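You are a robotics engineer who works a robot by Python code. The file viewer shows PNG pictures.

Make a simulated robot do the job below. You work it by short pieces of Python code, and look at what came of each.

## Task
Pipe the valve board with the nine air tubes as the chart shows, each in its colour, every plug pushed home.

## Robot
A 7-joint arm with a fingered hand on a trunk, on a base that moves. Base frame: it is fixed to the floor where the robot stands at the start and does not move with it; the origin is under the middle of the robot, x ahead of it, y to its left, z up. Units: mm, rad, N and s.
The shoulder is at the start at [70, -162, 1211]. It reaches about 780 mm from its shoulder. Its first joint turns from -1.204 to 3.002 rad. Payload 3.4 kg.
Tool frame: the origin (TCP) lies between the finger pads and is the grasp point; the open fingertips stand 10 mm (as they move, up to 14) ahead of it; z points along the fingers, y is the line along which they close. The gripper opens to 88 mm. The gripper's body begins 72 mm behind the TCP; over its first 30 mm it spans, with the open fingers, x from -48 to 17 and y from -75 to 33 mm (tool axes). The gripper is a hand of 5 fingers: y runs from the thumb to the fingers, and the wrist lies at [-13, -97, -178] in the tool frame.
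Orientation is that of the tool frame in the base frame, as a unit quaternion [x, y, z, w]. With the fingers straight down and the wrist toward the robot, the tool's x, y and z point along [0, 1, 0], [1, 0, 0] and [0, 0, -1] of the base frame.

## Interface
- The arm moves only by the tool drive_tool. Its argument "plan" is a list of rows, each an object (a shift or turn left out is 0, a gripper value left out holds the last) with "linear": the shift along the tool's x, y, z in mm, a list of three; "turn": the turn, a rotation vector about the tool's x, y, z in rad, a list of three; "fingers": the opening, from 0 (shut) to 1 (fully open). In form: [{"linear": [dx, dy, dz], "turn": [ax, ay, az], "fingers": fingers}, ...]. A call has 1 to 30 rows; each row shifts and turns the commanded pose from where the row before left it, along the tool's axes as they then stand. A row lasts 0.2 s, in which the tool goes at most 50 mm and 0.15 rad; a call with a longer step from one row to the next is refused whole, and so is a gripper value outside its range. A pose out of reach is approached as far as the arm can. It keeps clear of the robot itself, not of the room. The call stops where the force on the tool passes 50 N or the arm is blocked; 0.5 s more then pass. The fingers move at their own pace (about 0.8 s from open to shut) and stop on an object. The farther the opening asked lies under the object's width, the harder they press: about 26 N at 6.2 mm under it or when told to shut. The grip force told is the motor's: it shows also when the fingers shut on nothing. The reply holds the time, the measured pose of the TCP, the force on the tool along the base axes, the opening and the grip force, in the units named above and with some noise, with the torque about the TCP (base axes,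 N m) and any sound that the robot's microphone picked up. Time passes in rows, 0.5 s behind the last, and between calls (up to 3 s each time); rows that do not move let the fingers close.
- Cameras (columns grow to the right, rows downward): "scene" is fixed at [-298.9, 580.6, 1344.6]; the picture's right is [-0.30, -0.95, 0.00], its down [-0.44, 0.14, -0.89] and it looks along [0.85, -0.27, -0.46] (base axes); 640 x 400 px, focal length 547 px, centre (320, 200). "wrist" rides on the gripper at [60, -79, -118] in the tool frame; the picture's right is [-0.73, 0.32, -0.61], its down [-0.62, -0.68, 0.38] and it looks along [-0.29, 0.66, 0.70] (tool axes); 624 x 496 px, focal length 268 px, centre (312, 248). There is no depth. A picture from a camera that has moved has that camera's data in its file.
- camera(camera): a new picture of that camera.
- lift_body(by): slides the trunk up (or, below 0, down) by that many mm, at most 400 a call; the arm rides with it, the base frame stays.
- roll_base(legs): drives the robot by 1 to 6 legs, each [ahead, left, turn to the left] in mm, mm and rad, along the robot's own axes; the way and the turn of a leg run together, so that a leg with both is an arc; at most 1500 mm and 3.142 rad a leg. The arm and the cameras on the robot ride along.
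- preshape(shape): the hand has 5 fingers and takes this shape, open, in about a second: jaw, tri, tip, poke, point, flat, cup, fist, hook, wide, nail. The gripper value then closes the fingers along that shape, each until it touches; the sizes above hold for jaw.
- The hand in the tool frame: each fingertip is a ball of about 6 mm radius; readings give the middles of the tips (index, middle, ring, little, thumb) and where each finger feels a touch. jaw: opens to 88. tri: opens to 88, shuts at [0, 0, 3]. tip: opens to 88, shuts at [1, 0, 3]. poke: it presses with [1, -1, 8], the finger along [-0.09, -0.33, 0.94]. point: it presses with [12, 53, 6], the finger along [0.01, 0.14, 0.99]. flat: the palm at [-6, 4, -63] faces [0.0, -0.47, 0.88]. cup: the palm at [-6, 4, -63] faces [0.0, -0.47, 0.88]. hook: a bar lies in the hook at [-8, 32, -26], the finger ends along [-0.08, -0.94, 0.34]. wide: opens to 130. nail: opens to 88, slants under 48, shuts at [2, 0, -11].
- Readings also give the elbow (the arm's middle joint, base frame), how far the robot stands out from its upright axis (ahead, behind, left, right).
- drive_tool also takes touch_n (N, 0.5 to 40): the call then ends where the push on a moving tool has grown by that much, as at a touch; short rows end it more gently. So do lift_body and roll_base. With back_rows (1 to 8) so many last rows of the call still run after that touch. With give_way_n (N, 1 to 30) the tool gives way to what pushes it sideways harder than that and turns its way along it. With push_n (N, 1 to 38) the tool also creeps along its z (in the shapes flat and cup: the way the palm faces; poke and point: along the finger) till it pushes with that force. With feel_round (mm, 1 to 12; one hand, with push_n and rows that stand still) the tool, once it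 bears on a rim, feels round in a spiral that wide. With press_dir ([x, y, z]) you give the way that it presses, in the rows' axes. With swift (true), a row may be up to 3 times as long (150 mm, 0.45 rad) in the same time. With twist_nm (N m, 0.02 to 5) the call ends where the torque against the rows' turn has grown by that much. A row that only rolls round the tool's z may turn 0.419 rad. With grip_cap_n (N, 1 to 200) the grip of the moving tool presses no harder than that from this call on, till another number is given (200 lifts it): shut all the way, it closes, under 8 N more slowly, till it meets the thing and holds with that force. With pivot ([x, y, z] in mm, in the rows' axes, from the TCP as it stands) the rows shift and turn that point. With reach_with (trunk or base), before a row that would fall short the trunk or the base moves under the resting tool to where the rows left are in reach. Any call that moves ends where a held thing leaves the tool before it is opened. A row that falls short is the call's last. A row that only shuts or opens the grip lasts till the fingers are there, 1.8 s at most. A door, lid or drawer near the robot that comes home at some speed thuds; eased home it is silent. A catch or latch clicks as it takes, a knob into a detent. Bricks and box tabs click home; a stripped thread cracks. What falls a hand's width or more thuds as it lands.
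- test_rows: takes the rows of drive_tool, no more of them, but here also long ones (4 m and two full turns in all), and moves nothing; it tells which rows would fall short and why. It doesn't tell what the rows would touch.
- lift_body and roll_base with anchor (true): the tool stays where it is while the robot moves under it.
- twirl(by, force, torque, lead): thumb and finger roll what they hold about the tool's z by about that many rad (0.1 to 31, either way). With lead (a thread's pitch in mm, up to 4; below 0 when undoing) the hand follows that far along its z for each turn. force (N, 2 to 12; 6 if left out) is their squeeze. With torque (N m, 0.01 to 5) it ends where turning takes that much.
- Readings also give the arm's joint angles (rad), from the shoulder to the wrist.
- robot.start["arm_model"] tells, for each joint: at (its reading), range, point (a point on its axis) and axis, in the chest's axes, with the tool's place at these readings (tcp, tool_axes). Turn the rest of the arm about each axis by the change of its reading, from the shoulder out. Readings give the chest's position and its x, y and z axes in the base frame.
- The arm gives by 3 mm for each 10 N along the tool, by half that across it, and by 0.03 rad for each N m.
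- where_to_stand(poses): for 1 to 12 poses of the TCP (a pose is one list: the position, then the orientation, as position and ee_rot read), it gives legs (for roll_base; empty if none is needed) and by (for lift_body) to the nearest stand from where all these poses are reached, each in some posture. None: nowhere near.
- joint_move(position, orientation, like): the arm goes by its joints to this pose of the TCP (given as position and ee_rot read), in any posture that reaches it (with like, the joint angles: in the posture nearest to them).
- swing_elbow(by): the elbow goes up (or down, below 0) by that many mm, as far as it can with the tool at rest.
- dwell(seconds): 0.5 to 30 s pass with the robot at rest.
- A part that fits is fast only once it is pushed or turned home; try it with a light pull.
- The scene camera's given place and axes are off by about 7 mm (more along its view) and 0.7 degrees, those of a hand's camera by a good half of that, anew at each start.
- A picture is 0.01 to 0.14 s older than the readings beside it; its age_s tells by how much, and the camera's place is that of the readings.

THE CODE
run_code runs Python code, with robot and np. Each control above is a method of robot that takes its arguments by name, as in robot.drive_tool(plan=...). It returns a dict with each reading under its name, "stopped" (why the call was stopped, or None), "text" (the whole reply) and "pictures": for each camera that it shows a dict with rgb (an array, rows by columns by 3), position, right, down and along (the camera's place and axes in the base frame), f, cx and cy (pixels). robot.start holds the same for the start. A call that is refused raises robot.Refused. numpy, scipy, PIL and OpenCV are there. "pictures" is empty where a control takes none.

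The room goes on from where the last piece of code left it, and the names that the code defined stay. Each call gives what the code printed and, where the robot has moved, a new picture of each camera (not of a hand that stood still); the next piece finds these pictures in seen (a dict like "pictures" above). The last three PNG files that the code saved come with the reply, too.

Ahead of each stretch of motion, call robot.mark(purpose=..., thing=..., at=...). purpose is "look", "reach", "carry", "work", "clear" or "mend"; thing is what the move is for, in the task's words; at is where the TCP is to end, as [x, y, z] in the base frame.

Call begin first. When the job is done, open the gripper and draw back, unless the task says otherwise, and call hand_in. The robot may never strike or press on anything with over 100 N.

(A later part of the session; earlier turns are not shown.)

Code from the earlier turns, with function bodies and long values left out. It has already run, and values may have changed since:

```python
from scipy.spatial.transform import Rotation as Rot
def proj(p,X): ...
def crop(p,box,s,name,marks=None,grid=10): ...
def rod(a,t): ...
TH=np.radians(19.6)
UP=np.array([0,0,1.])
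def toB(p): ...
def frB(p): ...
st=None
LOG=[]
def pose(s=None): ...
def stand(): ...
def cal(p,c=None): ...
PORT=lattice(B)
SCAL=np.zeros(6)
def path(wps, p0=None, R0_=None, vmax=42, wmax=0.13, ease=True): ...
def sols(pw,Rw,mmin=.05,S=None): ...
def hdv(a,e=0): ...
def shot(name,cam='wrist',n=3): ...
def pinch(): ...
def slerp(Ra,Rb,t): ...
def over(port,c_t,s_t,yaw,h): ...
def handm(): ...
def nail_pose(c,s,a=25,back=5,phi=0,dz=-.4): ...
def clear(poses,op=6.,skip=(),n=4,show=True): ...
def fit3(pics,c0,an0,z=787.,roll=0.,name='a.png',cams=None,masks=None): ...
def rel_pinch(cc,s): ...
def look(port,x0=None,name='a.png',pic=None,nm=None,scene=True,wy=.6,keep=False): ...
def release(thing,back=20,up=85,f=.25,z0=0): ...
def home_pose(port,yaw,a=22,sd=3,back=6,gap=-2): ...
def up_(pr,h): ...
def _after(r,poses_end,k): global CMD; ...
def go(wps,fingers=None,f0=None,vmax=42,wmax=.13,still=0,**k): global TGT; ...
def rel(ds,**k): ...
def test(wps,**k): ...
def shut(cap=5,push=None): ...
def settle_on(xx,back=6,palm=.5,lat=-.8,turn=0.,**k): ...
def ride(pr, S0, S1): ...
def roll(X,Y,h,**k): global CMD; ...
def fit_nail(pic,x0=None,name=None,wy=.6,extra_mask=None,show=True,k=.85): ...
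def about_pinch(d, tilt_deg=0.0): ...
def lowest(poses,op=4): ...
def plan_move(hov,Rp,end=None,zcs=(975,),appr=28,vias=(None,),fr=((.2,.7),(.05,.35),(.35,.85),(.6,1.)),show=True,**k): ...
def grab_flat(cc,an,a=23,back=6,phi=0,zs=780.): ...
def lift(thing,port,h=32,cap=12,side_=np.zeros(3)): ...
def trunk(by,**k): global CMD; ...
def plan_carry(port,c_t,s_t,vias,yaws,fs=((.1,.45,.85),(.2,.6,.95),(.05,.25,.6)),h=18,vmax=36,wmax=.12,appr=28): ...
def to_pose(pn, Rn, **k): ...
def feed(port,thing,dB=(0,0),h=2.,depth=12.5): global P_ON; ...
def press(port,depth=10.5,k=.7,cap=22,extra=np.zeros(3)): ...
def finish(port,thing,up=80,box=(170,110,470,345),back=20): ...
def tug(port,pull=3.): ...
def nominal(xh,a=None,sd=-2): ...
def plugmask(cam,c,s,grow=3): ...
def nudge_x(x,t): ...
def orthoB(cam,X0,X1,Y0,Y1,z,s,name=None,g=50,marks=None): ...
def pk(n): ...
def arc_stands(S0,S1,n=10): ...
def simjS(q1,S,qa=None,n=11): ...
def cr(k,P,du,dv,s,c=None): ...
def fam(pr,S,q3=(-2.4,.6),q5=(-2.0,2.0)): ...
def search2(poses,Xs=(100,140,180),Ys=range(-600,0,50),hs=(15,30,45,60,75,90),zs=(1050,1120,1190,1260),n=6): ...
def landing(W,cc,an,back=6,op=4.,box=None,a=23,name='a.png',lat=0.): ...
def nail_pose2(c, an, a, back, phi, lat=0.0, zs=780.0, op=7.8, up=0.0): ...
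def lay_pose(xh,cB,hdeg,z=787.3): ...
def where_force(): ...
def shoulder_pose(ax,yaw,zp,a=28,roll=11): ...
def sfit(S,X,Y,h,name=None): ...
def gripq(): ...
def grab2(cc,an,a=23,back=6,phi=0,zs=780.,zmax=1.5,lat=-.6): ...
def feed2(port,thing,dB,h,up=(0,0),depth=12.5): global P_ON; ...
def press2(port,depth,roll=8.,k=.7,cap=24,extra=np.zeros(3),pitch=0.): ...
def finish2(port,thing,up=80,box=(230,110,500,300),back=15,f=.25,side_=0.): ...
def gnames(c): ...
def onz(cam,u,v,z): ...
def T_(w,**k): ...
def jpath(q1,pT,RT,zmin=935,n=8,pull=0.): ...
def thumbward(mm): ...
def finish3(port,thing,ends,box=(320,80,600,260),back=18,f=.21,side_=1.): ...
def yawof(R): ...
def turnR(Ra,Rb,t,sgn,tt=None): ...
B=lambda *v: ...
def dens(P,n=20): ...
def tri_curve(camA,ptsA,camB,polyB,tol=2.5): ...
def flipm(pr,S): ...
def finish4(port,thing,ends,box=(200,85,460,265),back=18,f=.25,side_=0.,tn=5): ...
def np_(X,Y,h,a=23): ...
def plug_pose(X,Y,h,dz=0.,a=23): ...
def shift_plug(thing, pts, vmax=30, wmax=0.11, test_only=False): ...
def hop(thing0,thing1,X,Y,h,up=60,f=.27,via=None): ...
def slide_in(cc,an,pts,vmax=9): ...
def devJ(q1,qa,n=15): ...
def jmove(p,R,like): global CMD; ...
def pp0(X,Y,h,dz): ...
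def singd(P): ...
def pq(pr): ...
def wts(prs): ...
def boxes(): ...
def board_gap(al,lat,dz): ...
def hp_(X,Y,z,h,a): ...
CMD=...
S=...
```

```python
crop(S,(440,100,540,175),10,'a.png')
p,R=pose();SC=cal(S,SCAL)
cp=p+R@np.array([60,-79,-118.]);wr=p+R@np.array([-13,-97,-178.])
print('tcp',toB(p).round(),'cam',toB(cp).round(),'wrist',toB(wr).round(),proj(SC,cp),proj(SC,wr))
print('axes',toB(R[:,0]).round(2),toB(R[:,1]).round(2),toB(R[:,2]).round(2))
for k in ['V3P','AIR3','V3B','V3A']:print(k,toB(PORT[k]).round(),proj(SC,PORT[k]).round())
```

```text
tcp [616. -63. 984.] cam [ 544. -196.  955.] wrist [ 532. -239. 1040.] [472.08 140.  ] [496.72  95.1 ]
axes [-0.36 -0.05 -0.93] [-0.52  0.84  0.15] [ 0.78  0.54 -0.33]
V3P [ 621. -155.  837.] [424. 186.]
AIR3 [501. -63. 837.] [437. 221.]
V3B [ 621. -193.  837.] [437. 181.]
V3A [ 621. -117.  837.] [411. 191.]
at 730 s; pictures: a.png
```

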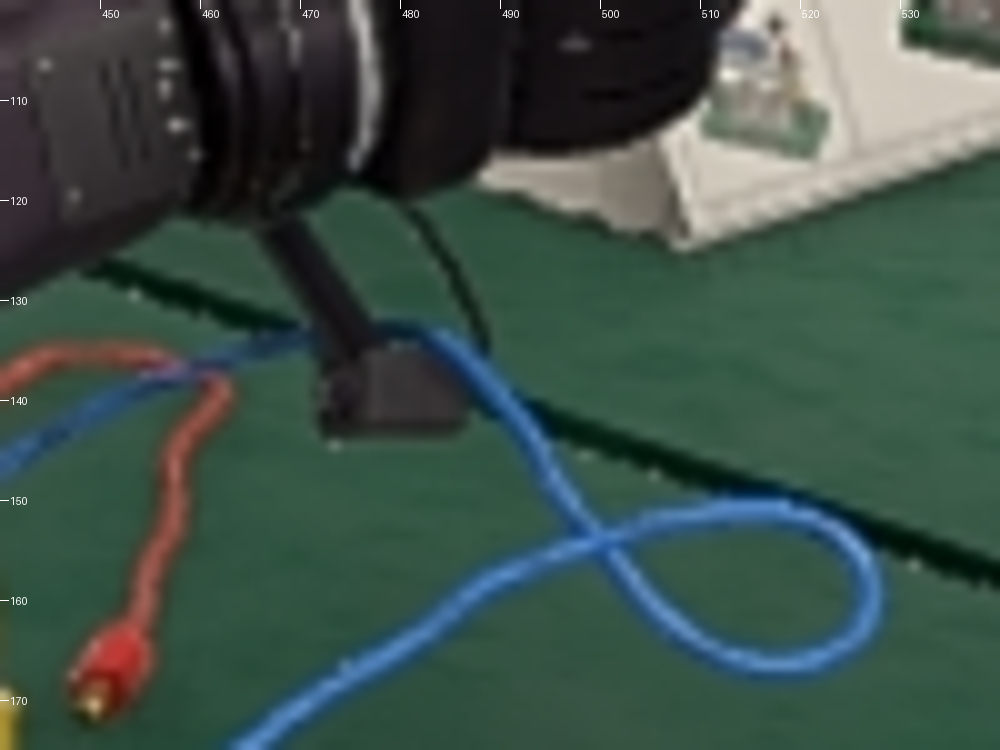

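```python
p,R=CMD
for d,pit,rl in [((0,85,12),0,0),((-10,85,12),0,0),((-10,85,25),12,0)]:
    f=R@np.array([-0.29,0.66,0.70]);k=np.cross(f,UP);k/=np.linalg.norm(k);cp=np.array([60,-79,-118.])
    w=[]
    for t in(.5,1):
        Rn=rod(k,np.radians(pit)*t)@R;w.append((p+R@cp+frB(np.array(d,float))*t-Rn@cp,Rn))
    print(d,toB(w[-1][0]).round(),toB(w[-1][1]@np.array([-0.29,0.66,0.70])).round(2));T_(w);print(lowest(path(w,*CMD)))
# earlier nail picks
import math
for i,L in enumerate(LOG):
    if L['position'][2]<778+8 and L['grip_force']>3:
        Rr=Rot.from_quat(L['ee_rot']).as_matrix();x=toB(Rr[:,0]);b=toB(np.array([*L['robot x, y, heading'][:2],0]))
        print(i,toB(np.array(L['position'])).round(),'head',round(math.degrees(math.atan2(x[1],x[0]))),'stand',b[:2].round(),round(math.degrees(L['robot x, y, heading'][2]-TH)),round(L['chest position'][2]),L['joint angles'])
```

```text
(0, 85, 12) [617.  22. 996.] [0.3  0.95 0.14]
4 every row is in reach
[931. 935. 939. 941.]
(-10, 85, 12) [607.  22. 996.] [0.3  0.95 0.14]
4 every row is in reach
[931. 935. 939. 941.]
(-10, 85, 25) [ 604.   13. 1039.] [0.29 0.9  0.35]
4 every row is in reach
[933. 941. 949. 953.]
66 [563. 419. 775.] head -151 stand [199. 234.] 36 1212 [0.962, 0.641, -1.569, 1.374, 1.95, -0.901, -0.949]
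82 [625. 309. 779.] head 152 stand [199. 234.] 36 1216 [0.648, 1.134, -1.401, 1.742, 1.515, -0.309, 0.007]
85 [572. 404. 778.] head 166 stand [199. 234.] 36 1213 [0.653, 0.86, -1.347, 1.888, 0.672, -0.656, 0.508]
90 [545. 389. 779.] head 161 stand [199. 234.] 36 1214 [0.639, 0.909, -1.381, 1.916, 0.796, -0.576, 0.6]
104 [617. 254. 784.] head 135 stand [199. 234.] 36 1214 [-0.044, 0.932, -0.525, 2.119, 0.435, -1.178, 0.639]
120 [615. 465. 775.] head 119 stand [145. 147.] 20 1213 [0.798, 0.031, -1.229, 1.002, 0.471, -0.675, 1.052]
132 [501. 308. 775.] head -176 stand [145. 147.] 20 1282 [0.883, 0.358, -1.71, 1.124, 2.023, -0.642, -0.873]
145 [561. 292. 776.] head 159 stand [145. 147.] 20 1202 [0.707, 0.548, -1.161, 1.504, 1.272, -0.843, -0.066]
161 [ 731. -380.  778.] head -25 stand [ 181. -290.] 68 1269 [0.864, 1.237, -2.149, 1.271, -1.634, 1.11, 0.393]
162 [ 731. -379.  778.] head -25 stand [ 181. -290.] 68 1269 [0.864, 1.236, -2.149, 1.271, -1.634, 1.112, 0.393]
164 [ 777. -382.  778.] head -20 stand [ 181. -290.] 68 1269 [0.841, 1.281, -2.115, 1.169, -1.634, 0.979, 0.152]
165 [ 777. -382.  778.] head -20 stand [ 181. -290.] 68 1269 [0.841, 1.283, -2.115, 1.171, -1.634, 0.979, 0.152]
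169 [ 776. -382.  776.] head -12 stand [ 181. -290.] 68 1269 [0.846, 1.285, -2.159, 1.285, -1.885, 0.953, 0.339]
183 [ 554. -397.  776.] head -159 stand [ 181. -290.] 68 1269 [0.202, 1.396, -1.988, 1.34, 0.572, 0.892, 0.394]
196 [ 777. -439.  775.] head -62 stand [ 181. -290.] 68 1093 [-0.88, 1.967, -0.688, 1.246, -0.641, 1.112, 0.012]
209 [ 854. -126.  774.] head 113 stand [ 181. -290.] 68 1268 [0.253, 1.075, -0.885, 0.75, -0.443, 0.188, 2.52]
224 [ 874. -194.  775.] head 61 stand [ 181. -290.] 68 1268 [0.312, 1.183, -1.164, 1.084, 0.321, -0.654, 2.669]
237 [ 978. -154.  776.] head 86 stand [ 181. -290.] 68 1082 [1.45, 0.707, 2.147, 0.887, -1.019, -0.723, -0.682]
255 [ 926. -227.  775.] head 25 stand [ 181. -290.] 68 1199 [0.353, 1.126, -0.723, 0.923, 0.572, -1.147, 2.482]
275 [ 612. -520.  775.] head -161 stand [ 182. -502.] 58 1206 [0.485, 1.511, -1.56, 1.506, -0.335, 0.789, 1.333]
276 [ 632. -376.  777.] head 144 stand [ 182. -502.] 58 1206 [-0.44, 1.244, -0.312, 1.843, 0.873, -0.225, 0.737]
281 [ 824. -371.  776.] head 83 stand [ 182. -503.] 58 1206 [-0.063, 0.763, 0.037, 1.487, 0.26, -0.88, 1.396]
282 [ 689. -480.  777.] head 168 stand [ 182. -502.] 58 1207 [-0.059, 1.447, -0.892, 1.351, -0.152, 0.651, 1.587]
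288 [ 632. -375.  776.] head 141 stand [ 182. -502.] 58 1206 [-0.391, 1.281, -0.408, 1.857, 0.511, -0.213, 1.169]
291 [ 953. -280.  778.] head 70 stand [ 182. -502.] 58 1134 [0.796, 0.705, -0.386, 0.693, 0.276, -0.876, 1.375]
302 [ 864. -321.  776.] head 74 stand [ 182. -502.] 58 1134 [0.253, 0.782, -0.07, 1.431, 0.246, -1.147, 1.461]
322 [ 673. -378.  776.] head -86 stand [ 175. -304.] 78 1233 [-0.356, 1.433, -0.892, 1.155, -0.89, 1.161, 0.609]
338 [ 485. -304.  774.] head -160 stand [ 175. -304.] 78 1313 [-0.475, 1.241, -1.112, 1.477, 0.571, 0.586, 0.4]
341 [ 591. -383.  784.] head -160 stand [ 175. -304.] 78 1312 [-0.337, 1.281, -1.618, 1.234, 1.121, 1.0, -0.122]
348 [ 597. -389.  775.] head -141 stand [ 177. -378.] 49 1312 [0.747, 0.963, -1.855, 0.976, -0.532, 1.002, 1.206]
at 730 s; pictures: scene, wrist
```

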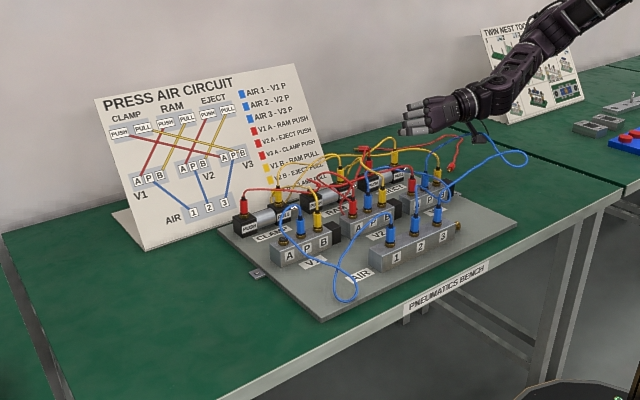

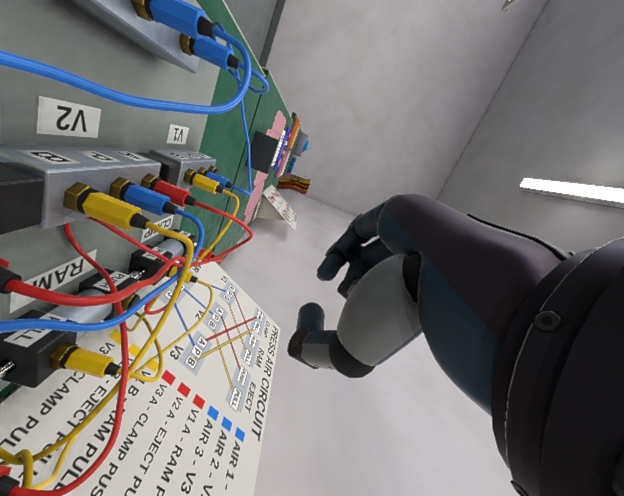

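```python
p,R=CMD;d=(-5,85,18);pit=10
f=R@np.array([-0.29,0.66,0.70]);k=np.cross(f,UP);k/=np.linalg.norm(k);cp=np.array([60,-79,-118.]);w=[]
for t in(.5,1):
    Rn=rod(k,np.radians(pit)*t)@R;w.append((p+R@cp+frB(np.array(d,float))*t-Rn@cp,Rn))
robot.mark(purpose='clear',thing='blue tube V3P-AIR3 lying on the wrist camera',at=w[-1][0].tolist())
go(w,touch_n=3.)
S=shot('S%d'%len(LOG),'scene',6);crop(S,(300,70,560,265),4,'a.png')
```

```text
t 734.4 stop None p [ 568.6  218.9 1026.1] F [-0.1, 0.0, -1.3] open 19.2 grip 0.0 q [ 0.61  0.64 -1.18  1.74 -0.94 -0.6   0.54] marg 0.78
  err [-0.8  0.4 -1.1] [-11.  -2.  -1.] elbow [ 575. -419. 1102.]
at 734 s; pictures: scene, wrist, a.png
```

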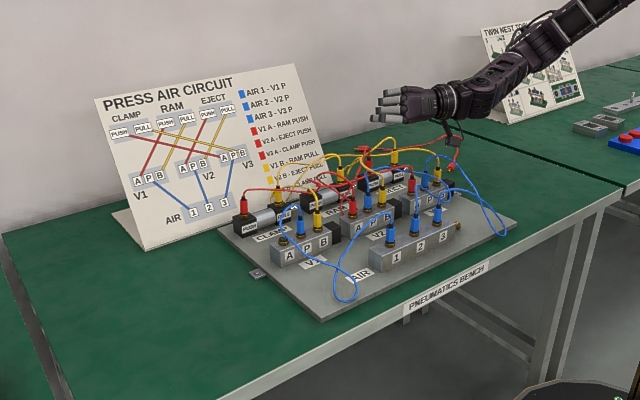

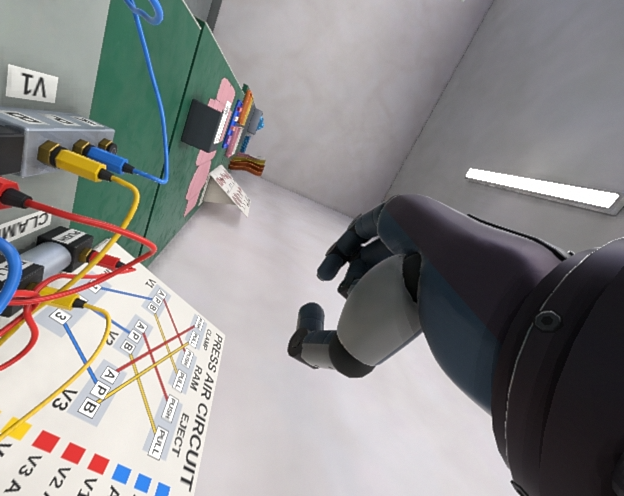

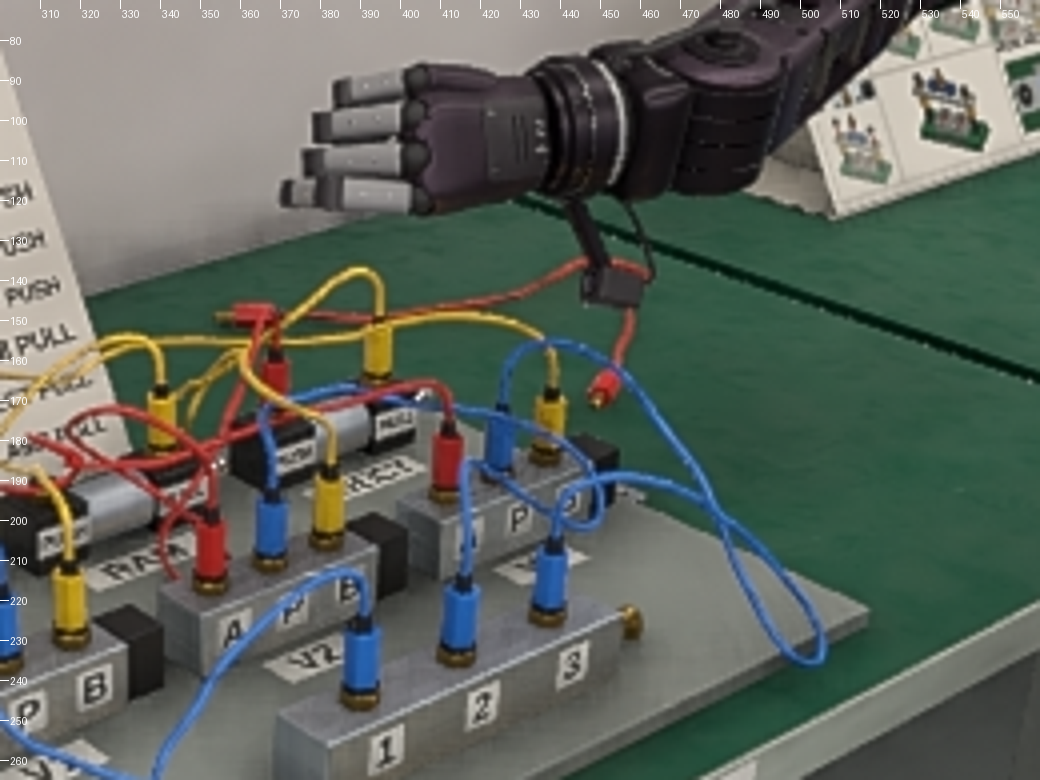

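```python
c1,a1=sfit(S,952,-277,62,name='a.png');c2,a2=sfit(S,731,-373,150,name='b.png')
for yaw in (100,108,116,124,132):
    pr=home_pose('RAMpush',yaw);print(yaw,end='');clear([pr],op=0,skip=('RAMpush',))
S0=stand();print(np.round(S0,2))
g1=nail_pose(c1,hdv(a1),23,6);hp=home_pose('RAMpush',116);hv=(hp[0]+[0,0,130],hp[1])
for z in (1100,1150,1200,1250,1300):
    s_=(S0[0],S0[1],S0[2],z);print(z,[np.round(fam(x,s_)[0],2) for x in (g1,hp,hv)])
search2([g1,hp,hv],Xs=(180,),Ys=range(-450,-149,50),hs=(40,50,60,70,80,90),zs=(1100,1150,1200,1250),n=12)
```

```text
lying [989.8  67.3] heading 103.7 cost 42.6
  bench [ 955.  -268.6  787. ] 84.1
lying [ 832.6 -105.9] heading 195.9 cost 28.3
  bench [ 748.8 -379.   787. ] 176.3
100  clearance [(-6.2, 'V2', 'cam', 0), (-5.9, 'V2B', 'cam', 0), (0.1, 'sol2', 'cam', 0), (0.5, 'V2Bboot', 'cam', 0)]
108  clearance [(7.4, 'V2', 'cam', 0), (8.2, 'sol2', 'cam', 0), (13.3, 'V2Bboot', 'cuff', 0), (13.7, 'V3Aboot', 'wrist', 0)]
116  clearance [(10.3, 'RAMpull', 'tbase', 0), (12.1, 'RAMpullboot', 'tbase', 0), (15.8, 'V3Aboot', 'wrist', 0), (18.6, 'RAM', 'iDIP', 0)]
124  clearance [(4.8, 'RAMpull', 'tbase', 0), (4.9, 'RAMpullboot', 'tbase', 0), (18.3, 'RAM', 'iDIP', 0), (20.6, 'EJ', 'cam', 0)]
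132  clearance [(-2.1, 'RAMpullboot', 'thenar', 0), (2.5, 'RAMpull', 'tbase', 0), (3.1, 'EJ', 'cam', 0), (5.8, 'EJpush', 'cam', 0)]
[ 177.38 -377.69    0.85 1311.7 ]
1100 [np.float64(0.52), np.float64(0.98), np.float64(0.85)]
1150 [np.float64(0.3), np.float64(0.85), np.float64(0.89)]
1200 [np.int64(-9), np.float64(0.66), np.float64(0.95)]
1250 [np.int64(-9), np.float64(0.37), np.float64(0.93)]
1300 [np.int64(-9), np.int64(-9), np.float64(0.78)]
   (0.67, 180, -350, 60, 1100, [0.67, 0.91, 0.75])
   (0.67, 180, -400, 70, 1100, [0.67, 0.91, 0.81])
   (0.65, 180, -350, 70, 1100, [0.68, 0.81, 0.65])
   (0.64, 180, -400, 80, 1100, [0.64, 0.89, 0.73])
   (0.63, 180, -300, 50, 1100, [0.63, 0.87, 0.71])
   (0.63, 180, -400, 60, 1100, [0.63, 0.93, 0.83])
   (0.61, 180, -450, 80, 1100, [0.61, 0.94, 0.82])
   (0.6, 180, -300, 60, 1100, [0.67, 0.76, 0.6])
   (0.6, 180, -350, 50, 1100, [0.6, 0.94, 0.83])
   (0.6, 180, -450, 70, 1100, [0.6, 0.95, 0.83])
   (0.59, 180, -350, 80, 1100, [0.64, 0.75, 0.59])
   (0.57, 180, -250, 50, 1100, [0.61, 0.73, 0.57])
at 734 s; pictures: a.png, b.png
```

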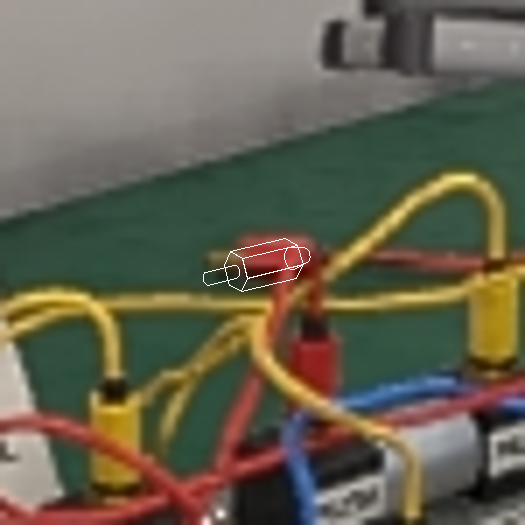

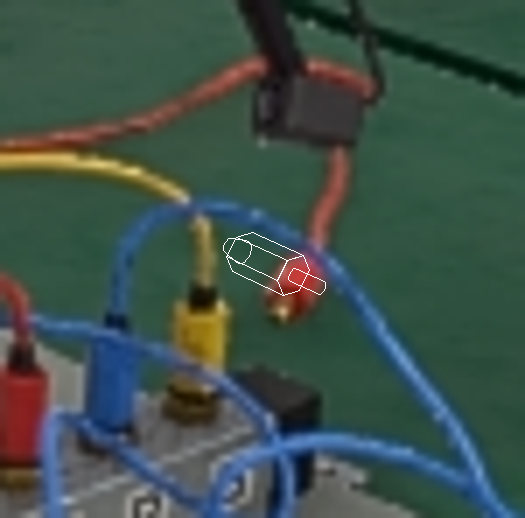

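```python
SC=cal(S,SCAL)
crop(S,(345,135,385,160),22,'a.png')
for uv in [(354.5,149.2),(363.5,148.8),(369,148.6),(450,170.5),(452,166),(454,162)]:print(uv,np.round(onz(SC,*uv,787)))
for z in (1100,1130,1160):
    s_=(S0[0],S0[1],S0[2],z)
    print(z,'r1',[np.round(fam(np_(955,-280,h),s_)[0],2).item() for h in (45,55,65)],fam(np_(955,-280,55),s_)[1],'hp',fam(hp,s_),'\n   r2',[np.round(fam(np_(745,-340,h),s_)[0],2).item() for h in (180,200,220,240,260,280)])
```

```text
(354.5, 149.2) [ 971. -256.  787.]
(363.5, 148.8) [ 958. -278.  787.]
(369, 148.6) [ 950. -290.  787.]
(450, 170.5) [ 716. -352.  787.]
(452, 166) [ 731. -377.  787.]
(454, 162) [ 746. -401.  787.]
1100 r1 [0.5, 0.6, 0.64] [ 1.37  0.98 -1.91  0.98  0.9  -0.81  2.11] hp (np.float64(0.978330750025975), array([ 1.23,  0.65, -1.59,  1.33, -0.01, -0.43,  0.13])) 
   r2 [0.36, 0.07, -0.17, -9, -9, -9]
1130 r1 [0.47, 0.53, 0.55] [ 1.27  0.93 -1.87  0.88  0.89 -0.75  2.12] hp (np.float64(0.9060306629563076), array([ 1.17,  0.61, -1.59,  1.26, -0.15, -0.4 ,  0.24])) 
   r2 [0.36, 0.07, -9, -9, -9, -9]
1160 r1 [0.32, 0.4, 0.41] [ 1.25  0.84 -2.02  0.75  0.98 -0.64  2.16] hp (np.float64(0.8146838596981848), array([ 1.2 ,  0.56, -1.74,  1.16, -0.4 , -0.39,  0.59])) 
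   r2 [0.36, 0.02, -9, -9, -9, -9]
at 734 s; pictures: a.png
```

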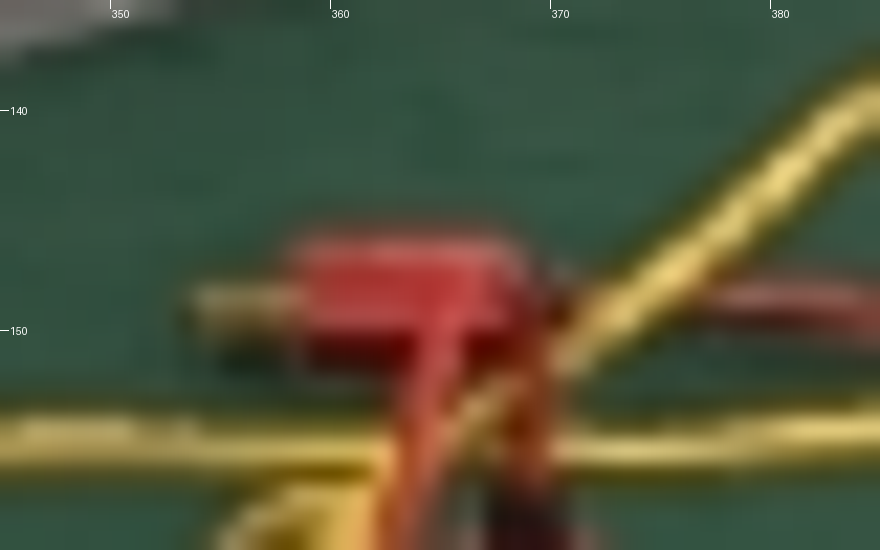

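```python
c1=B(957,-278,787);a1=np.radians(58)+TH
g,Rp=nail_pose(c1,hdv(a1),23,6);DZ=185
hov=g+[0,0,38+DZ];p,R=CMD
print(toB(hov).round(),yawof(R),yawof(Rp))
w=[(B(690,-70,1050),slerp(R,Rp,.25)),(B(860,-215,1040),slerp(R,Rp,.72)),(hov,Rp)]
T_(w);P=path(w,*CMD);clear(P,op=8);print(lowest(P));print(singd(P))
for pr in P[::2]+[P[-1]]:
    print(np.round(fam(pr,stand())[0],2),fam(pr,stand())[1])
```

```text
[ 956. -281.  999.] 123.33034464984462 -31.999999999999993
22 every row is in reach
  clearance [(85.5, 'AIR3boot', 'cam', 0), (94.7, 'V3Aboot', 'cam', 0), (97.5, 'AIR3', 'cam', 0), (98.3, 'V3Pboot', 'cam', 0)]
[ 947.  951.  956.  964.  972.  981.  988.  996. 1005. 1016. 1022. 1022. 1024. 1025. 1040. 1053. 1065. 1100. 9999. 9999. 9999. 9999.]
[0.8, 0.77, 0.73, 0.7, 0.67, 0.65, 0.62, 0.6, 0.57, 0.55, 0.52, 0.49, 0.47, 0.44, 0.42, 0.4, 0.4, 0.4, 0.41, 0.43, 0.46, 0.48]
0.76 [ 0.52  0.64 -1.07  1.75 -0.98 -0.58  0.57]
0.71 [ 0.39  0.65 -0.89  1.8  -1.   -0.65  0.69]
0.66 [ 0.28  0.63 -0.72  1.85 -0.96 -0.72  0.77]
0.65 [ 0.16  0.51 -0.44  1.87 -0.88 -0.69  0.74]
0.65 [ 0.14  0.46 -0.3   1.86 -0.79 -0.74  0.79]
0.67 [ 0.14  0.31 -0.06  1.84 -0.64 -0.75  0.68]
0.59 [ 0.21  0.18  0.15  1.79 -0.51 -0.79  0.56]
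0.5 [ 0.31  0.18  0.28  1.72 -0.42 -0.91  0.59]
0.45 [ 0.47  0.11  0.48  1.58 -0.41 -0.96  0.55]
0.45 [ 1.5   1.06 -2.07  1.37  0.5  -0.96  2.29]
0.59 [ 1.4   1.02 -1.92  1.09  0.82 -0.82  2.1 ]
0.63 [ 1.41  1.   -1.94  1.    0.93 -0.78  2.04]
at 734 s; pictures: scene, wrist
```

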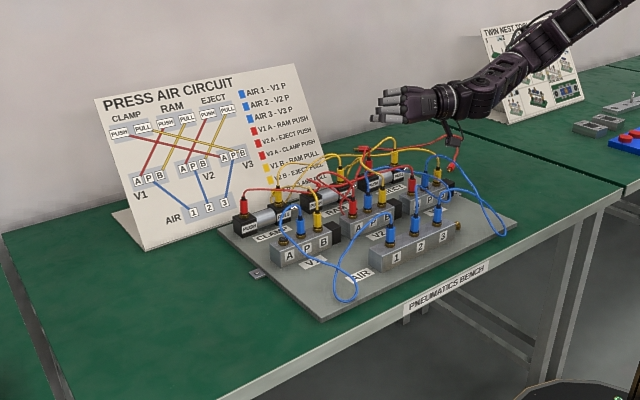

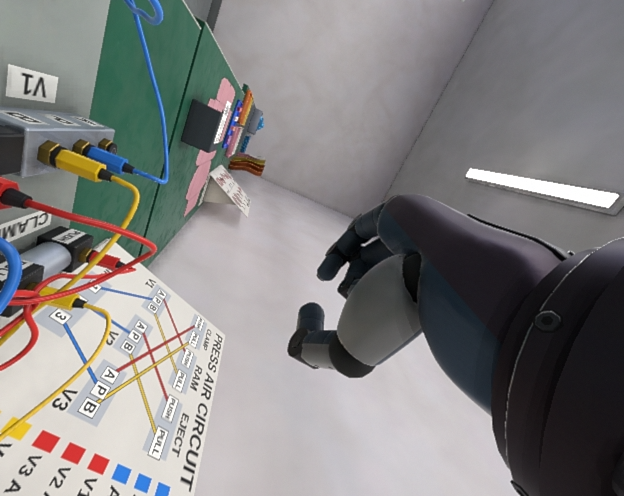

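```python
robot.mark(purpose='reach',thing='red tube plug for RAM PUSH',at=g.tolist())
go(w,fingers=.27);print(stand())
```

```text
t 739.2 stop None p [998.6  57.9 997.1] F [0.1, 0.0, 0.0] open 24.8 grip 0.0 q [ 0.68  0.7  -0.16  1.    0.15 -1.13  1.37] marg 0.28
  err [ 3.6  2.2 -1.7] [-2.  2.  3.] elbow [ 606. -430. 1148.] 
(np.float64(177.3821795119072), np.float64(-377.68729445350095), np.float64(0.8549154666091114), 1312.4)
at 739 s; pictures: scene, wrist
```

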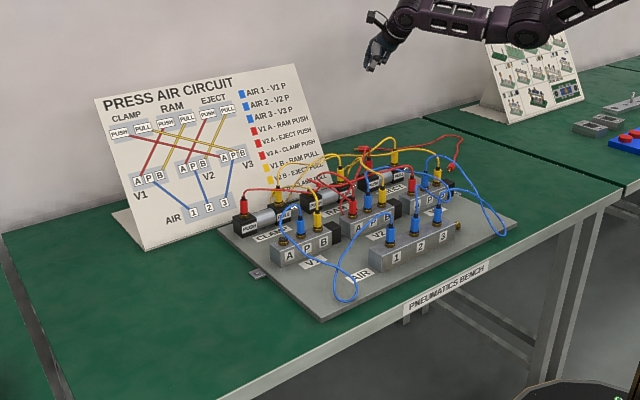

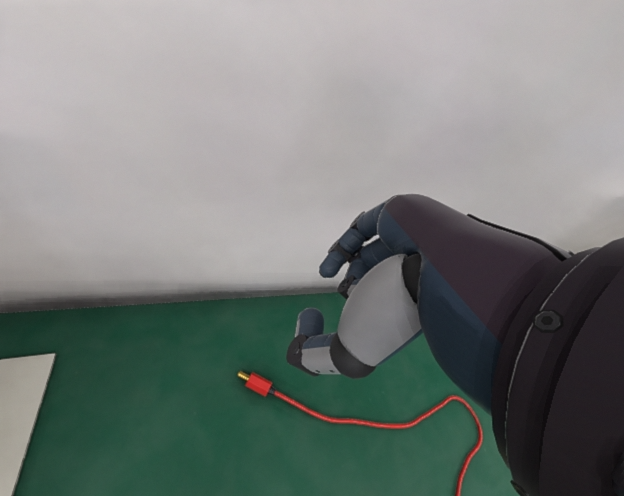

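```python
W=shot('W%d'%len(LOG));cc,an=fit3([W],c1,a1,name=None);print(toB(cc).round(1),np.degrees(an-TH).round(1))
trunk(-185);print(toB(pose()[0]).round(1),toB(np.array(st['elbow'])).round(),stand())
W=shot('W%d'%len(LOG));cc,an=fit3([W],cc,an,name='a.png');print(toB(cc).round(1),np.degrees(an-TH).round(1));landing(W,cc,an,op=7.8,name='b.png')
```

```text
lying [993.1  61. ] heading 74.7 cost 13.0
[ 956.  -275.7  787. ] 55.1
t 742.0 stop None p [997.7  55.9 812.3] F [0.0, -0.7, -0.6] open 24.8 grip 0.2 q [ 0.68  0.7  -0.16  1.    0.15 -1.14  1.37] marg 0.28
[ 958.6 -282.   812.3] [ 605. -433.  961.] (np.float64(177.3821795119072), np.float64(-377.68729445350095), np.float64(0.8549154666091114), 1126.9)
lying [991.8  60.1] heading 72.7 cost 16.0
[ 954.5 -276.1  787. ] 53.1
at 742 s; pictures: scene, wrist, a.png, b.png
```

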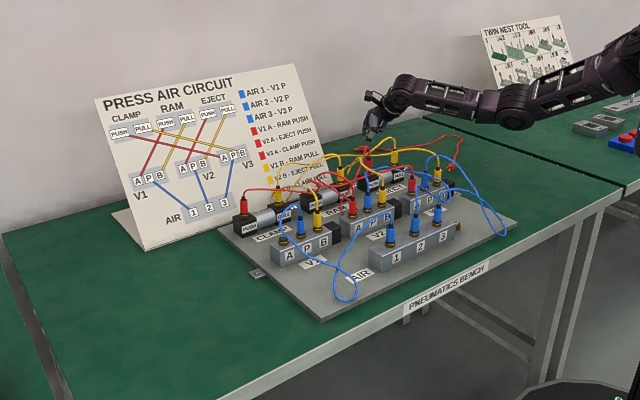

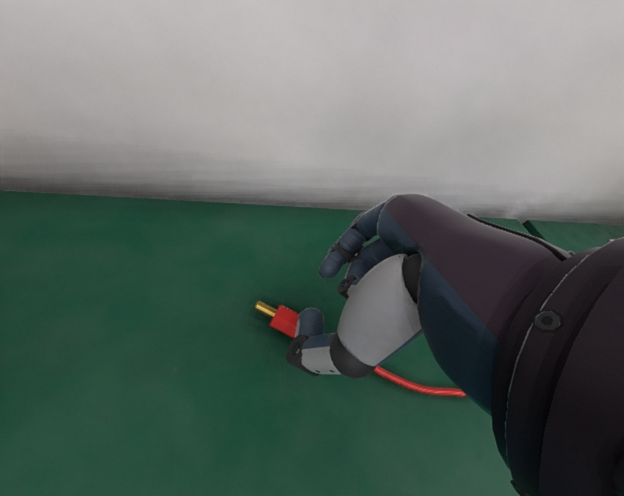

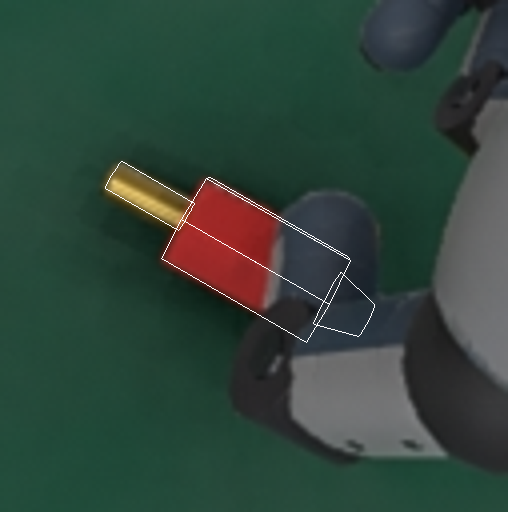

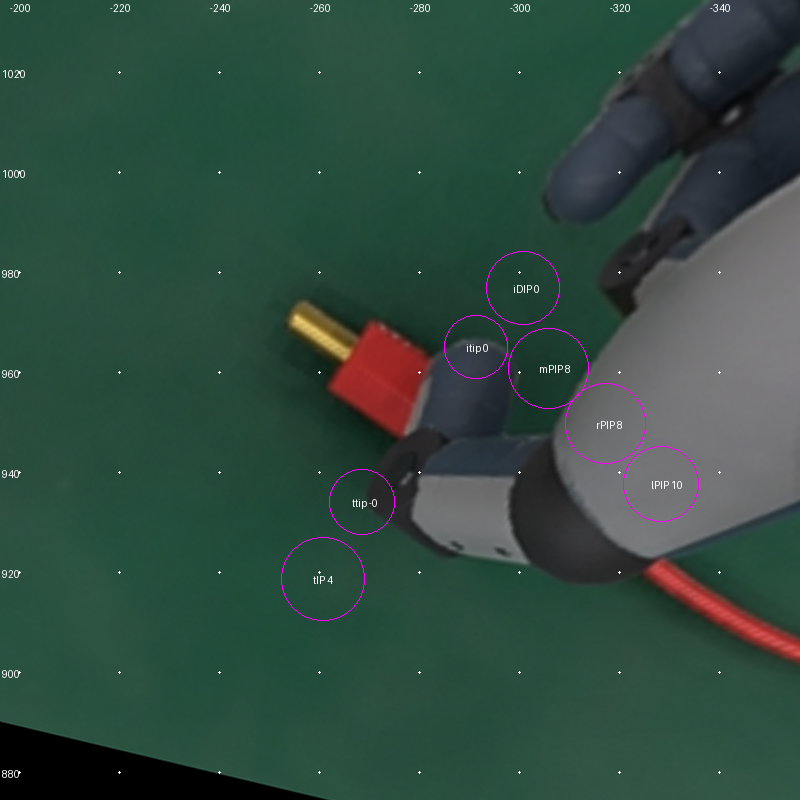

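```python
g,Rp=nail_pose(cc,hdv(an),23,6)
if T_([(g+[0,0,-3],Rp)],vmax=11,wmax=.06):
    ok=grab2(cc,an);print(ok,pinch())
```

```text
5 every row is in reach
t 743.4 stop None p [991.7  57.8 775.5] F [1.0, 0.0, 0.2] open 24.8 grip 0.0 q [ 0.68  0.64 -0.17  0.91  0.06 -1.09  1.49] marg 0.32
  err [ 0.6  1.  -1.3] [-2.  7.  3.] elbow [ 599. -417.  950.] 
pinch along -5.2 lat 0.3 up -0.4 tips z [np.float64(786.6), np.float64(786.7)]
t 743.9 stop None p [990.4  57.8 775.3] F [0.3, -0.2, 3.5] open 24.9 grip 0.0 q [ 0.68  0.64 -0.17  0.91  0.05 -1.09  1.49] marg 0.32
pinch along -5.6 lat -1.0 up -0.6 tips z [np.float64(786.4), np.float64(786.4)]
[[-1.8, 14.5, -6.2], [-9.7, 2.1, -19.5], None, None, [-3.1, -20.8, -5.9]]
t 745.1 stop None p [991.   59.1 774.7] F [-0.7, -0.6, 2.1] open 13.5 grip 4.9 q [ 0.68  0.64 -0.17  0.9   0.05 -1.09  1.49] marg 0.33
   [2.9, 10.3, -11.2] [2.6, -14.2, -12.7]
   index centre [  2.9  10.3 -11.2] z 786.1 touch-centre (tool) [-1.  -2.   0.5] elev -21.0
   thumb centre [  2.6 -14.2 -12.7] z 787.5 touch-centre (tool) [-1.7  3.   2.6] elev -45.0
sum of normals -66.7799289601939
False [988.6   57.65 786.8 ]
at 745 s; pictures: scene, wrist
```

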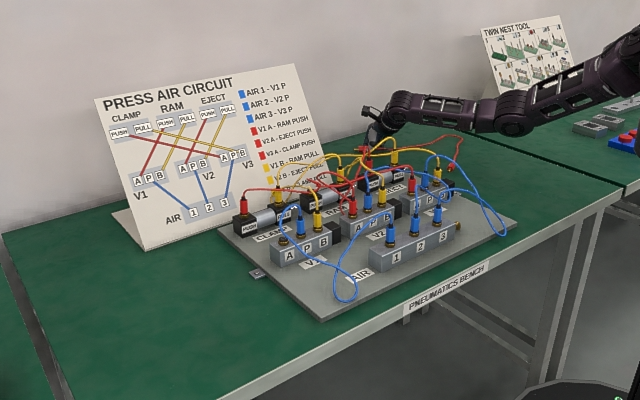

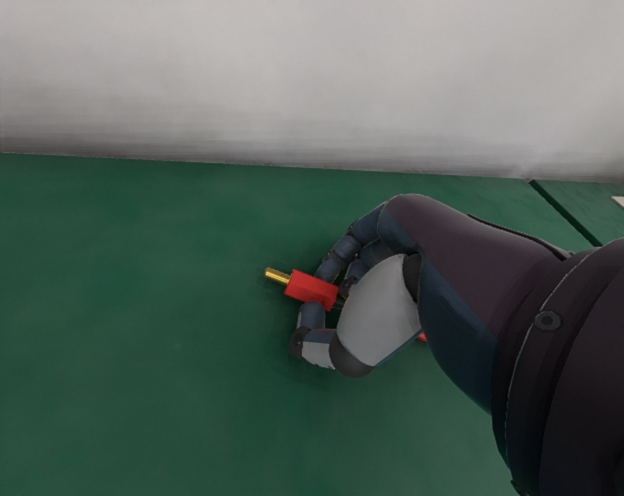

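```python
print(st.get('touch'),st['fingertips'])
W=shot('W%d'%len(LOG));xh=fit_nail(W,name='a.png')
for i in (209,224,237,255,322,348):
    L=LOG[i];print(i,L['opening'],L['fingertips'][0],L['fingertips'][4],L.get('touch'))
```

```text
[[1.9, 8.3, -10.7], None, None, None, [0.9, -11.2, -10.1]] [[2.9, 10.3, -11.2], [-7.7, -3.6, -42.0], [-21.4, -6.0, -48.1], [-29.7, -7.7, -52.9], [2.6, -14.2, -12.7]]
held c [  8.1  -1.3 -10.2] a 19.3 side -5.8 roll 18.0 ahead 5.6 off [-0.9  0.1] cost [np.float64(9.2), np.float64(9.8), np.float64(9.9), np.float64(10.2)] tips [[33.0, -4.0, -1.5], [32.9, -4.1, -1.3], [32.9, -4.1, -1.4]]
   ray correction 0.4
209 14.5 [1.9, 11.3, -11.1] [2.6, -14.8, -12.6] [[0.6, 9.1, -9.9], [-9.1, 1.1, -21.0], None, None, [1.0, -11.5, -8.5]]
224 10.9 [3.2, 10.4, -11.3] [3.1, -12.7, -11.7] [[1.8, 8.5, -8.8], None, None, None, [0.1, -10.3, -9.2]]
237 12.4 [3.0, 10.3, -11.5] [1.7, -14.2, -12.4] [[1.6, 7.6, -11.2], None, None, None, [1.7, -10.3, -11.0]]
255 12.5 [3.1, 11.2, -10.9] [3.4, -14.5, -12.8] [[1.4, 8.9, -11.3], None, None, None, [1.2, -9.8, -9.2]]
322 11.3 [3.1, 10.2, -10.2] [3.1, -13.5, -11.8] [[1.5, 8.3, -10.4], None, None, None, [1.2, -10.2, -8.3]]
348 11.5 [2.7, 10.4, -11.2] [2.2, -14.1, -11.3] [[2.8, 6.8, -10.8], None, None, None, [1.9, -9.6, -8.9]]
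at 745 s; pictures: a.png
```

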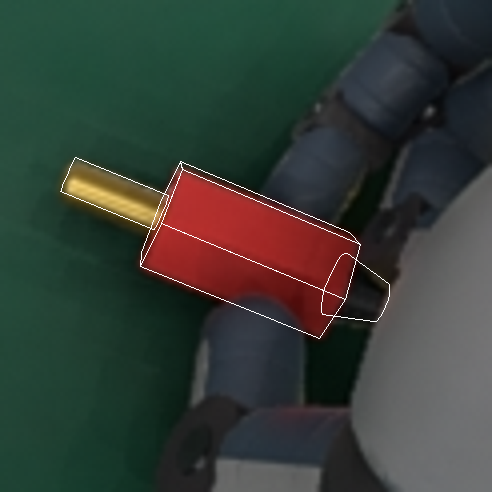

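```python
xh=lift('red tube plug to RAM PUSH','RAMpush');print(gripq())
```

```text
t 746.6 stop None p [990.6  57.6 806.1] F [0.4, -0.3, 0.3] open 9.7 grip 5.9 q [ 0.68  0.67 -0.15  1.02  0.08 -1.19  1.47] marg 0.22
  moved [-0.4 -1.5 31.4] asked [ 0.  0. 32.]  [2.5, 9.5, -11.0] [1.9, -13.6, -11.1] 
   index centre [  2.5   9.5 -11. ] z 817.1 touch-centre (tool) [ 0.6 -3.2  0.1] elev 3.0
   thumb centre [  1.9 -13.6 -11.1] z 817.2 touch-centre (tool) [-0.3  5.1  1.1] elev -13.0
held c [ 8.1 -1.5 -9.6] a 18.6 side -5.7 roll 16.0 ahead 6.0 off [-0.9  0.5] cost [np.float64(11.4), np.float64(11.4), np.float64(11.9), np.float64(11.9)] tips [[33.1, -4.1, -1.2], [33.1, -4.1, -1.2], [32.4, -2.9, 0.5]]
   ray correction 0.7
-10.03083667689813
at 747 s; pictures: scene, wrist, a.png
```

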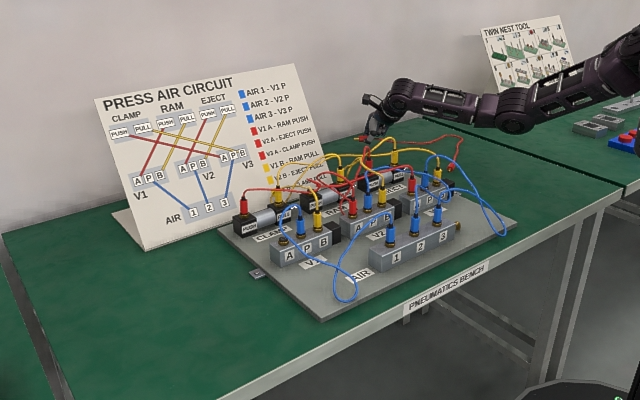

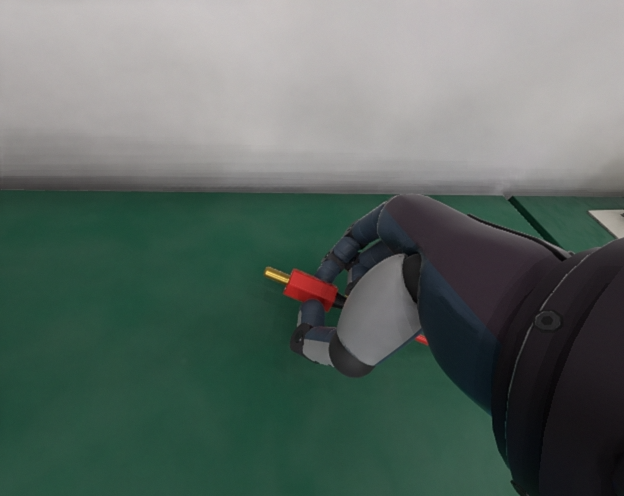

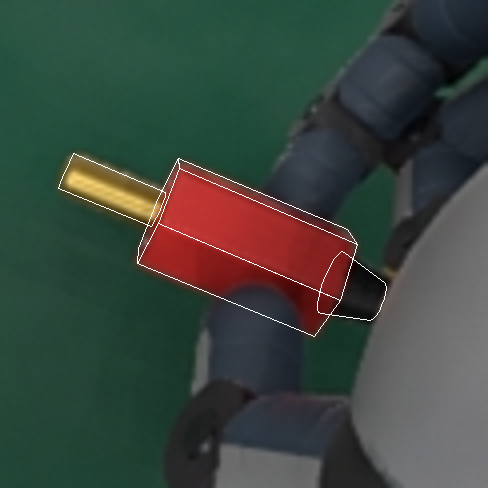

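```python
c_t,s_t=nominal(xh,17);ph,Ri=over('RAMpush',c_t,s_t,116,18);home=(ph-[0,0,33.5],Ri)
clear([home],op=0,skip=('RAMpush',),n=6)
wr=lambda pr:pr[0]+pr[1]@np.array([-13,-97,-178.])
print('wrist',toB(wr(home)).round())
def forearm_clear(w_,e_,r=45):
    Bn,lo,hi=boxes();X=np.array([toB(w_+(e_-w_)*t) for t in np.linspace(0.05,1,20)])
    D=np.linalg.norm(np.maximum(np.maximum(lo[None]-X[:,None],X[:,None]-hi[None]),0),axis=2)-r;i,j=np.unravel_index(D.argmin(),D.shape);return round(D.min()),Bn[j]
for z in (1130,1180,1210,1240):
    Q,e,m=sols(*home,S=(S0[0],S0[1],S0[2],z),mmin=.1);k=np.where((Q[:,2]>-2.2)&(Q[:,2]<.5)&(np.abs(Q[:,4])<2.1))[0];k=k[np.argsort(Q[k,2])]
    print(z)
    for i in k[::max(1,len(k)//6)]:print('   ',Q[i].round(2),toB(e[i]).round(),round(m[i],2),forearm_clear(wr(home),e[i]))
for i,L in enumerate(LOG):
    b=toB(np.array(L['position']))
    if L.get('heard')=='snap' and b[0]>700:print(i,b.round(),L['joint angles'],toB(np.array(L['elbow'])).round(),L['chest position'][2])
```

```text
clearance [(-4.2, 'V3Aboot', 'wrist', 0), (6.5, 'RAMpull', 'tbase', 0), (7.8, 'V3A', 'wrist', 0), (11.1, 'board', 'cam', 0), (11.6, 'RAMpullboot', 'tbase', 0), (13.9, 'V3Pboot', 'wrist', 0)]
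wrist [ 654. -107.  914.]
1130
    [ 1.37  0.56 -2.05  1.24 -0.64 -0.57  1.06] [ 626. -321. 1063.] 0.51 (3, 'V3Aboot')
    [ 1.13  0.61 -1.59  1.24 -0.57 -0.42  0.63] [ 619. -347. 1015.] 0.98 (1, 'V3Aboot')
    [ 0.88  0.56 -1.12  1.24 -0.29 -0.31  0.01] [ 596. -358.  966.] 0.97 (-1, 'V3Aboot')
    [ 0.7   0.44 -0.69  1.24  0.19 -0.3  -0.82] [ 561. -352.  923.] 0.84 (-10, 'V3Bboot')
    [ 0.59  0.25 -0.32  1.24  0.53 -0.39 -1.51] [ 519. -331.  894.] 0.65 (-18, 'V3Bboot')
    [ 0.56  0.05  0.01  1.24  0.64 -0.53 -1.97] [ 477. -298.  883.] 0.45 (-20, 'V3Pboot')
    [ 0.59 -0.16  0.35  1.24  0.62 -0.68 -2.31] [ 440. -258.  891.] 0.24 (-15, 'V3Aboot')
1180
    [ 1.3   0.45 -2.17  1.06 -0.8  -0.61  1.32] [ 609. -298. 1088.] 0.39 (4, 'V3Aboot')
    [ 1.11  0.52 -1.74  1.06 -0.88 -0.45  1.04] [ 605. -326. 1051.] 0.83 (2, 'V3Aboot')
    [ 0.9   0.51 -1.28  1.06 -0.86 -0.29  0.66] [ 588. -342. 1011.] 0.91 (0, 'V3Aboot')
    [ 0.72  0.42 -0.86  1.06 -0.39 -0.15 -0.15] [ 560. -344.  975.] 0.82 (-2, 'V3Aboot')
    [ 0.61  0.28 -0.47  1.06  0.63 -0.18 -1.52] [ 524. -333.  948.] 0.68 (-6, 'V3Pboot')
    [ 0.55  0.11 -0.11  1.06  0.89 -0.34 -2.12] [ 487. -309.  934.] 0.51 (-9, 'V3Pboot')
    [ 0.57 -0.08  0.24  1.06  0.86 -0.5  -2.46] [ 455. -276.  935.] 0.33 (-10, 'V3Aboot')
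1210
    [ 1.21  0.4  -2.16  0.91 -0.91 -0.6   1.44] [ 594. -290. 1092.] 0.41 (4, 'V3Aboot')
    [ 0.99  0.46 -1.58  0.91 -1.13 -0.39  1.16] [ 586. -320. 1051.] 0.86 (2, 'V3Aboot')
    [ 0.88  0.45 -1.29  0.91 -1.23 -0.28  1.02] [ 575. -329. 1030.] 0.85 (0, 'V3Aboot')
    [ 0.72  0.37 -0.87  0.91 -1.25 -0.1   0.7 ] [ 550. -332. 1001.] 0.77 (-1, 'V3Aboot')
    [ 0.62  0.25 -0.48  0.91 -1.91  0.09  1.  ] [ 520. -323.  978.] 0.65 (-3, 'V3Aboot')
    [ 0.57  0.1  -0.11  0.91  1.23 -0.27 -2.49] [ 488. -304.  967.] 0.5 (-5, 'V3Aboot')
    [ 0.57 -0.01  0.13  0.91 -2.    0.38  0.51] [ 469. -286.  966.] 0.39 (-6, 'V3Aboot')
1240
    [ 1.11  0.32 -2.14  0.71 -1.06 -0.59  1.6 ] [ 572. -280. 1094.] 0.43 (3, 'V3Aboot')
    [ 1.03  0.35 -1.86  0.71  1.91  0.5  -1.62] [ 571. -292. 1080.] 0.68 (2, 'V3Aboot')
    [ 0.9   0.37 -1.44  0.71 -1.53 -0.35  1.45] [ 562. -306. 1058.] 0.68 (1, 'V3Aboot')
    [ 0.81  0.34 -1.17  0.71  1.33  0.25 -1.66] [ 551. -311. 1043.] 0.68 (0, 'V3Aboot')
    [ 0.68  0.24 -0.63  0.71  0.02  0.12 -0.82] [ 523. -309. 1018.] 0.64 (-1, 'V3Aboot')
    [ 0.61  0.04  0.    0.71 -1.47  0.3   0.08] [ 485. -287. 1004.] 0.44 (-3, 'V3Aboot')
96 [758. 214. 852.] [-0.325, 1.161, -0.286, 1.637, 0.003, 0.394, -0.564] [ 504.  -89. 1082.] 1212.6
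150 [760. -25. 853.] [0.236, 0.721, 0.096, 1.011, 1.977, -1.232, -2.993] [ 411. -147.  984.] 1203.0
178 [757. -98. 865.] [0.771, 1.286, -2.093, 1.152, 1.162, 1.141, -0.81] [ 650. -333. 1181.] 1268.8
188 [ 761. -183.  850.] [0.449, 1.312, -1.97, 1.302, 1.58, 1.286, -1.227] [ 638. -360. 1175.] 1272.1
264 [759. 134. 852.] [0.108, 1.267, -0.822, 1.372, -1.285, -0.581, 1.449] [ 636. -228. 1094.] 1202.2
at 747 s; pictures: none, as the robot has not moved
```

```python
for yaw in (116,120,124):
    for a in (17,21):
        c_t,s_t=nominal(xh,a);ph,Ri=over('RAMpush',c_t,s_t,yaw,18);print(yaw,a,end='');clear([(ph-[0,0,33.5],Ri)],op=0,skip=('RAMpush',),n=4)
c_t,s_t=nominal(xh,19);ph,Ri=over('RAMpush',c_t,s_t,120,18);print(toB(ph).round())
robot.mark(purpose='carry',thing='red tube plug to RAM PUSH',at=ph.tolist())
trunk(80);p,R=CMD
w=[(B(935,-268,945),slerp(R,Ri,.12)),(B(865,-215,1005),slerp(R,Ri,.45)),(B(775,-80,1010),slerp(R,Ri,.85)),(ph+frB(np.array([0,-8,0]))+[0,0,112],Ri)]
T_(w);P=path(w,*CMD);clear(P,op=4);print(lowest(P));print(singd(P));print(yawof(R),[round(yawof(x[1])) for x in w])
```

```text
116 17  clearance [(-4.2, 'V3Aboot', 'wrist', 0), (6.5, 'RAMpull', 'tbase', 0), (7.8, 'V3A', 'wrist', 0), (11.1, 'board', 'cam', 0)]
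116 21  clearance [(7.0, 'V3Aboot', 'wrist', 0), (7.2, 'RAMpull', 'tbase', 0), (10.9, 'RAMpullboot', 'tbase', 0), (17.6, 'V3', 'cam', 0)]
120 17  clearance [(2.7, 'RAMpull', 'tbase', 0), (3.5, 'V3Aboot', 'wrist', 0), (7.5, 'RAMpullboot', 'tbase', 0), (11.1, 'board', 'cam', 0)]
120 21  clearance [(3.8, 'RAMpull', 'tbase', 0), (7.1, 'RAMpullboot', 'tbase', 0), (13.9, 'V3Aboot', 'wrist', 0), (19.8, 'board', 'cam', 0)]
124 17  clearance [(-0.7, 'RAMpull', 'tbase', 0), (3.7, 'RAMpullboot', 'tbase', 0), (11.1, 'board', 'cam', 0), (13.0, 'V3Aboot', 'wrist', 0)]
124 21  clearance [(1.1, 'RAMpull', 'tbase', 0), (3.6, 'RAMpullboot', 'tbase', 0), (18.7, 'EJ', 'cam', 0), (19.8, 'board', 'cam', 0)]
[760.  56. 886.]
t 748.1 stop None p [990.7  57.6 884.8] F [0.5, 0.2, -0.3] open 9.7 grip 5.5 q [ 0.68  0.67 -0.15  1.02  0.08 -1.19  1.47] marg 0.22
23 every row is in reach
  clearance [(79.1, 'V3Pboot', 'cam', 19), (79.4, 'V3Bboot', 'cam', 18), (81.6, 'V3Aboot', 'cam', 20), (90.8, 'EJpushboot', 'cam', 22)]
[9999. 9999. 9999. 9999. 1028. 1025. 1021. 1017. 1013. 1009. 1002.  992.  983.  975.  969.  963.  960.  957.  957.  954.  953.  952.  953.]
[0.48, 0.43, 0.39, 0.37, 0.35, 0.34, 0.32, 0.31, 0.29, 0.28, 0.29, 0.3, 0.32, 0.34, 0.35, 0.37, 0.39, 0.41, 0.43, 0.51, 0.62, 0.72, 0.77]
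-36.69554445133095 [-23, 30, 102, 120]
at 748 s; pictures: scene, wrist
```

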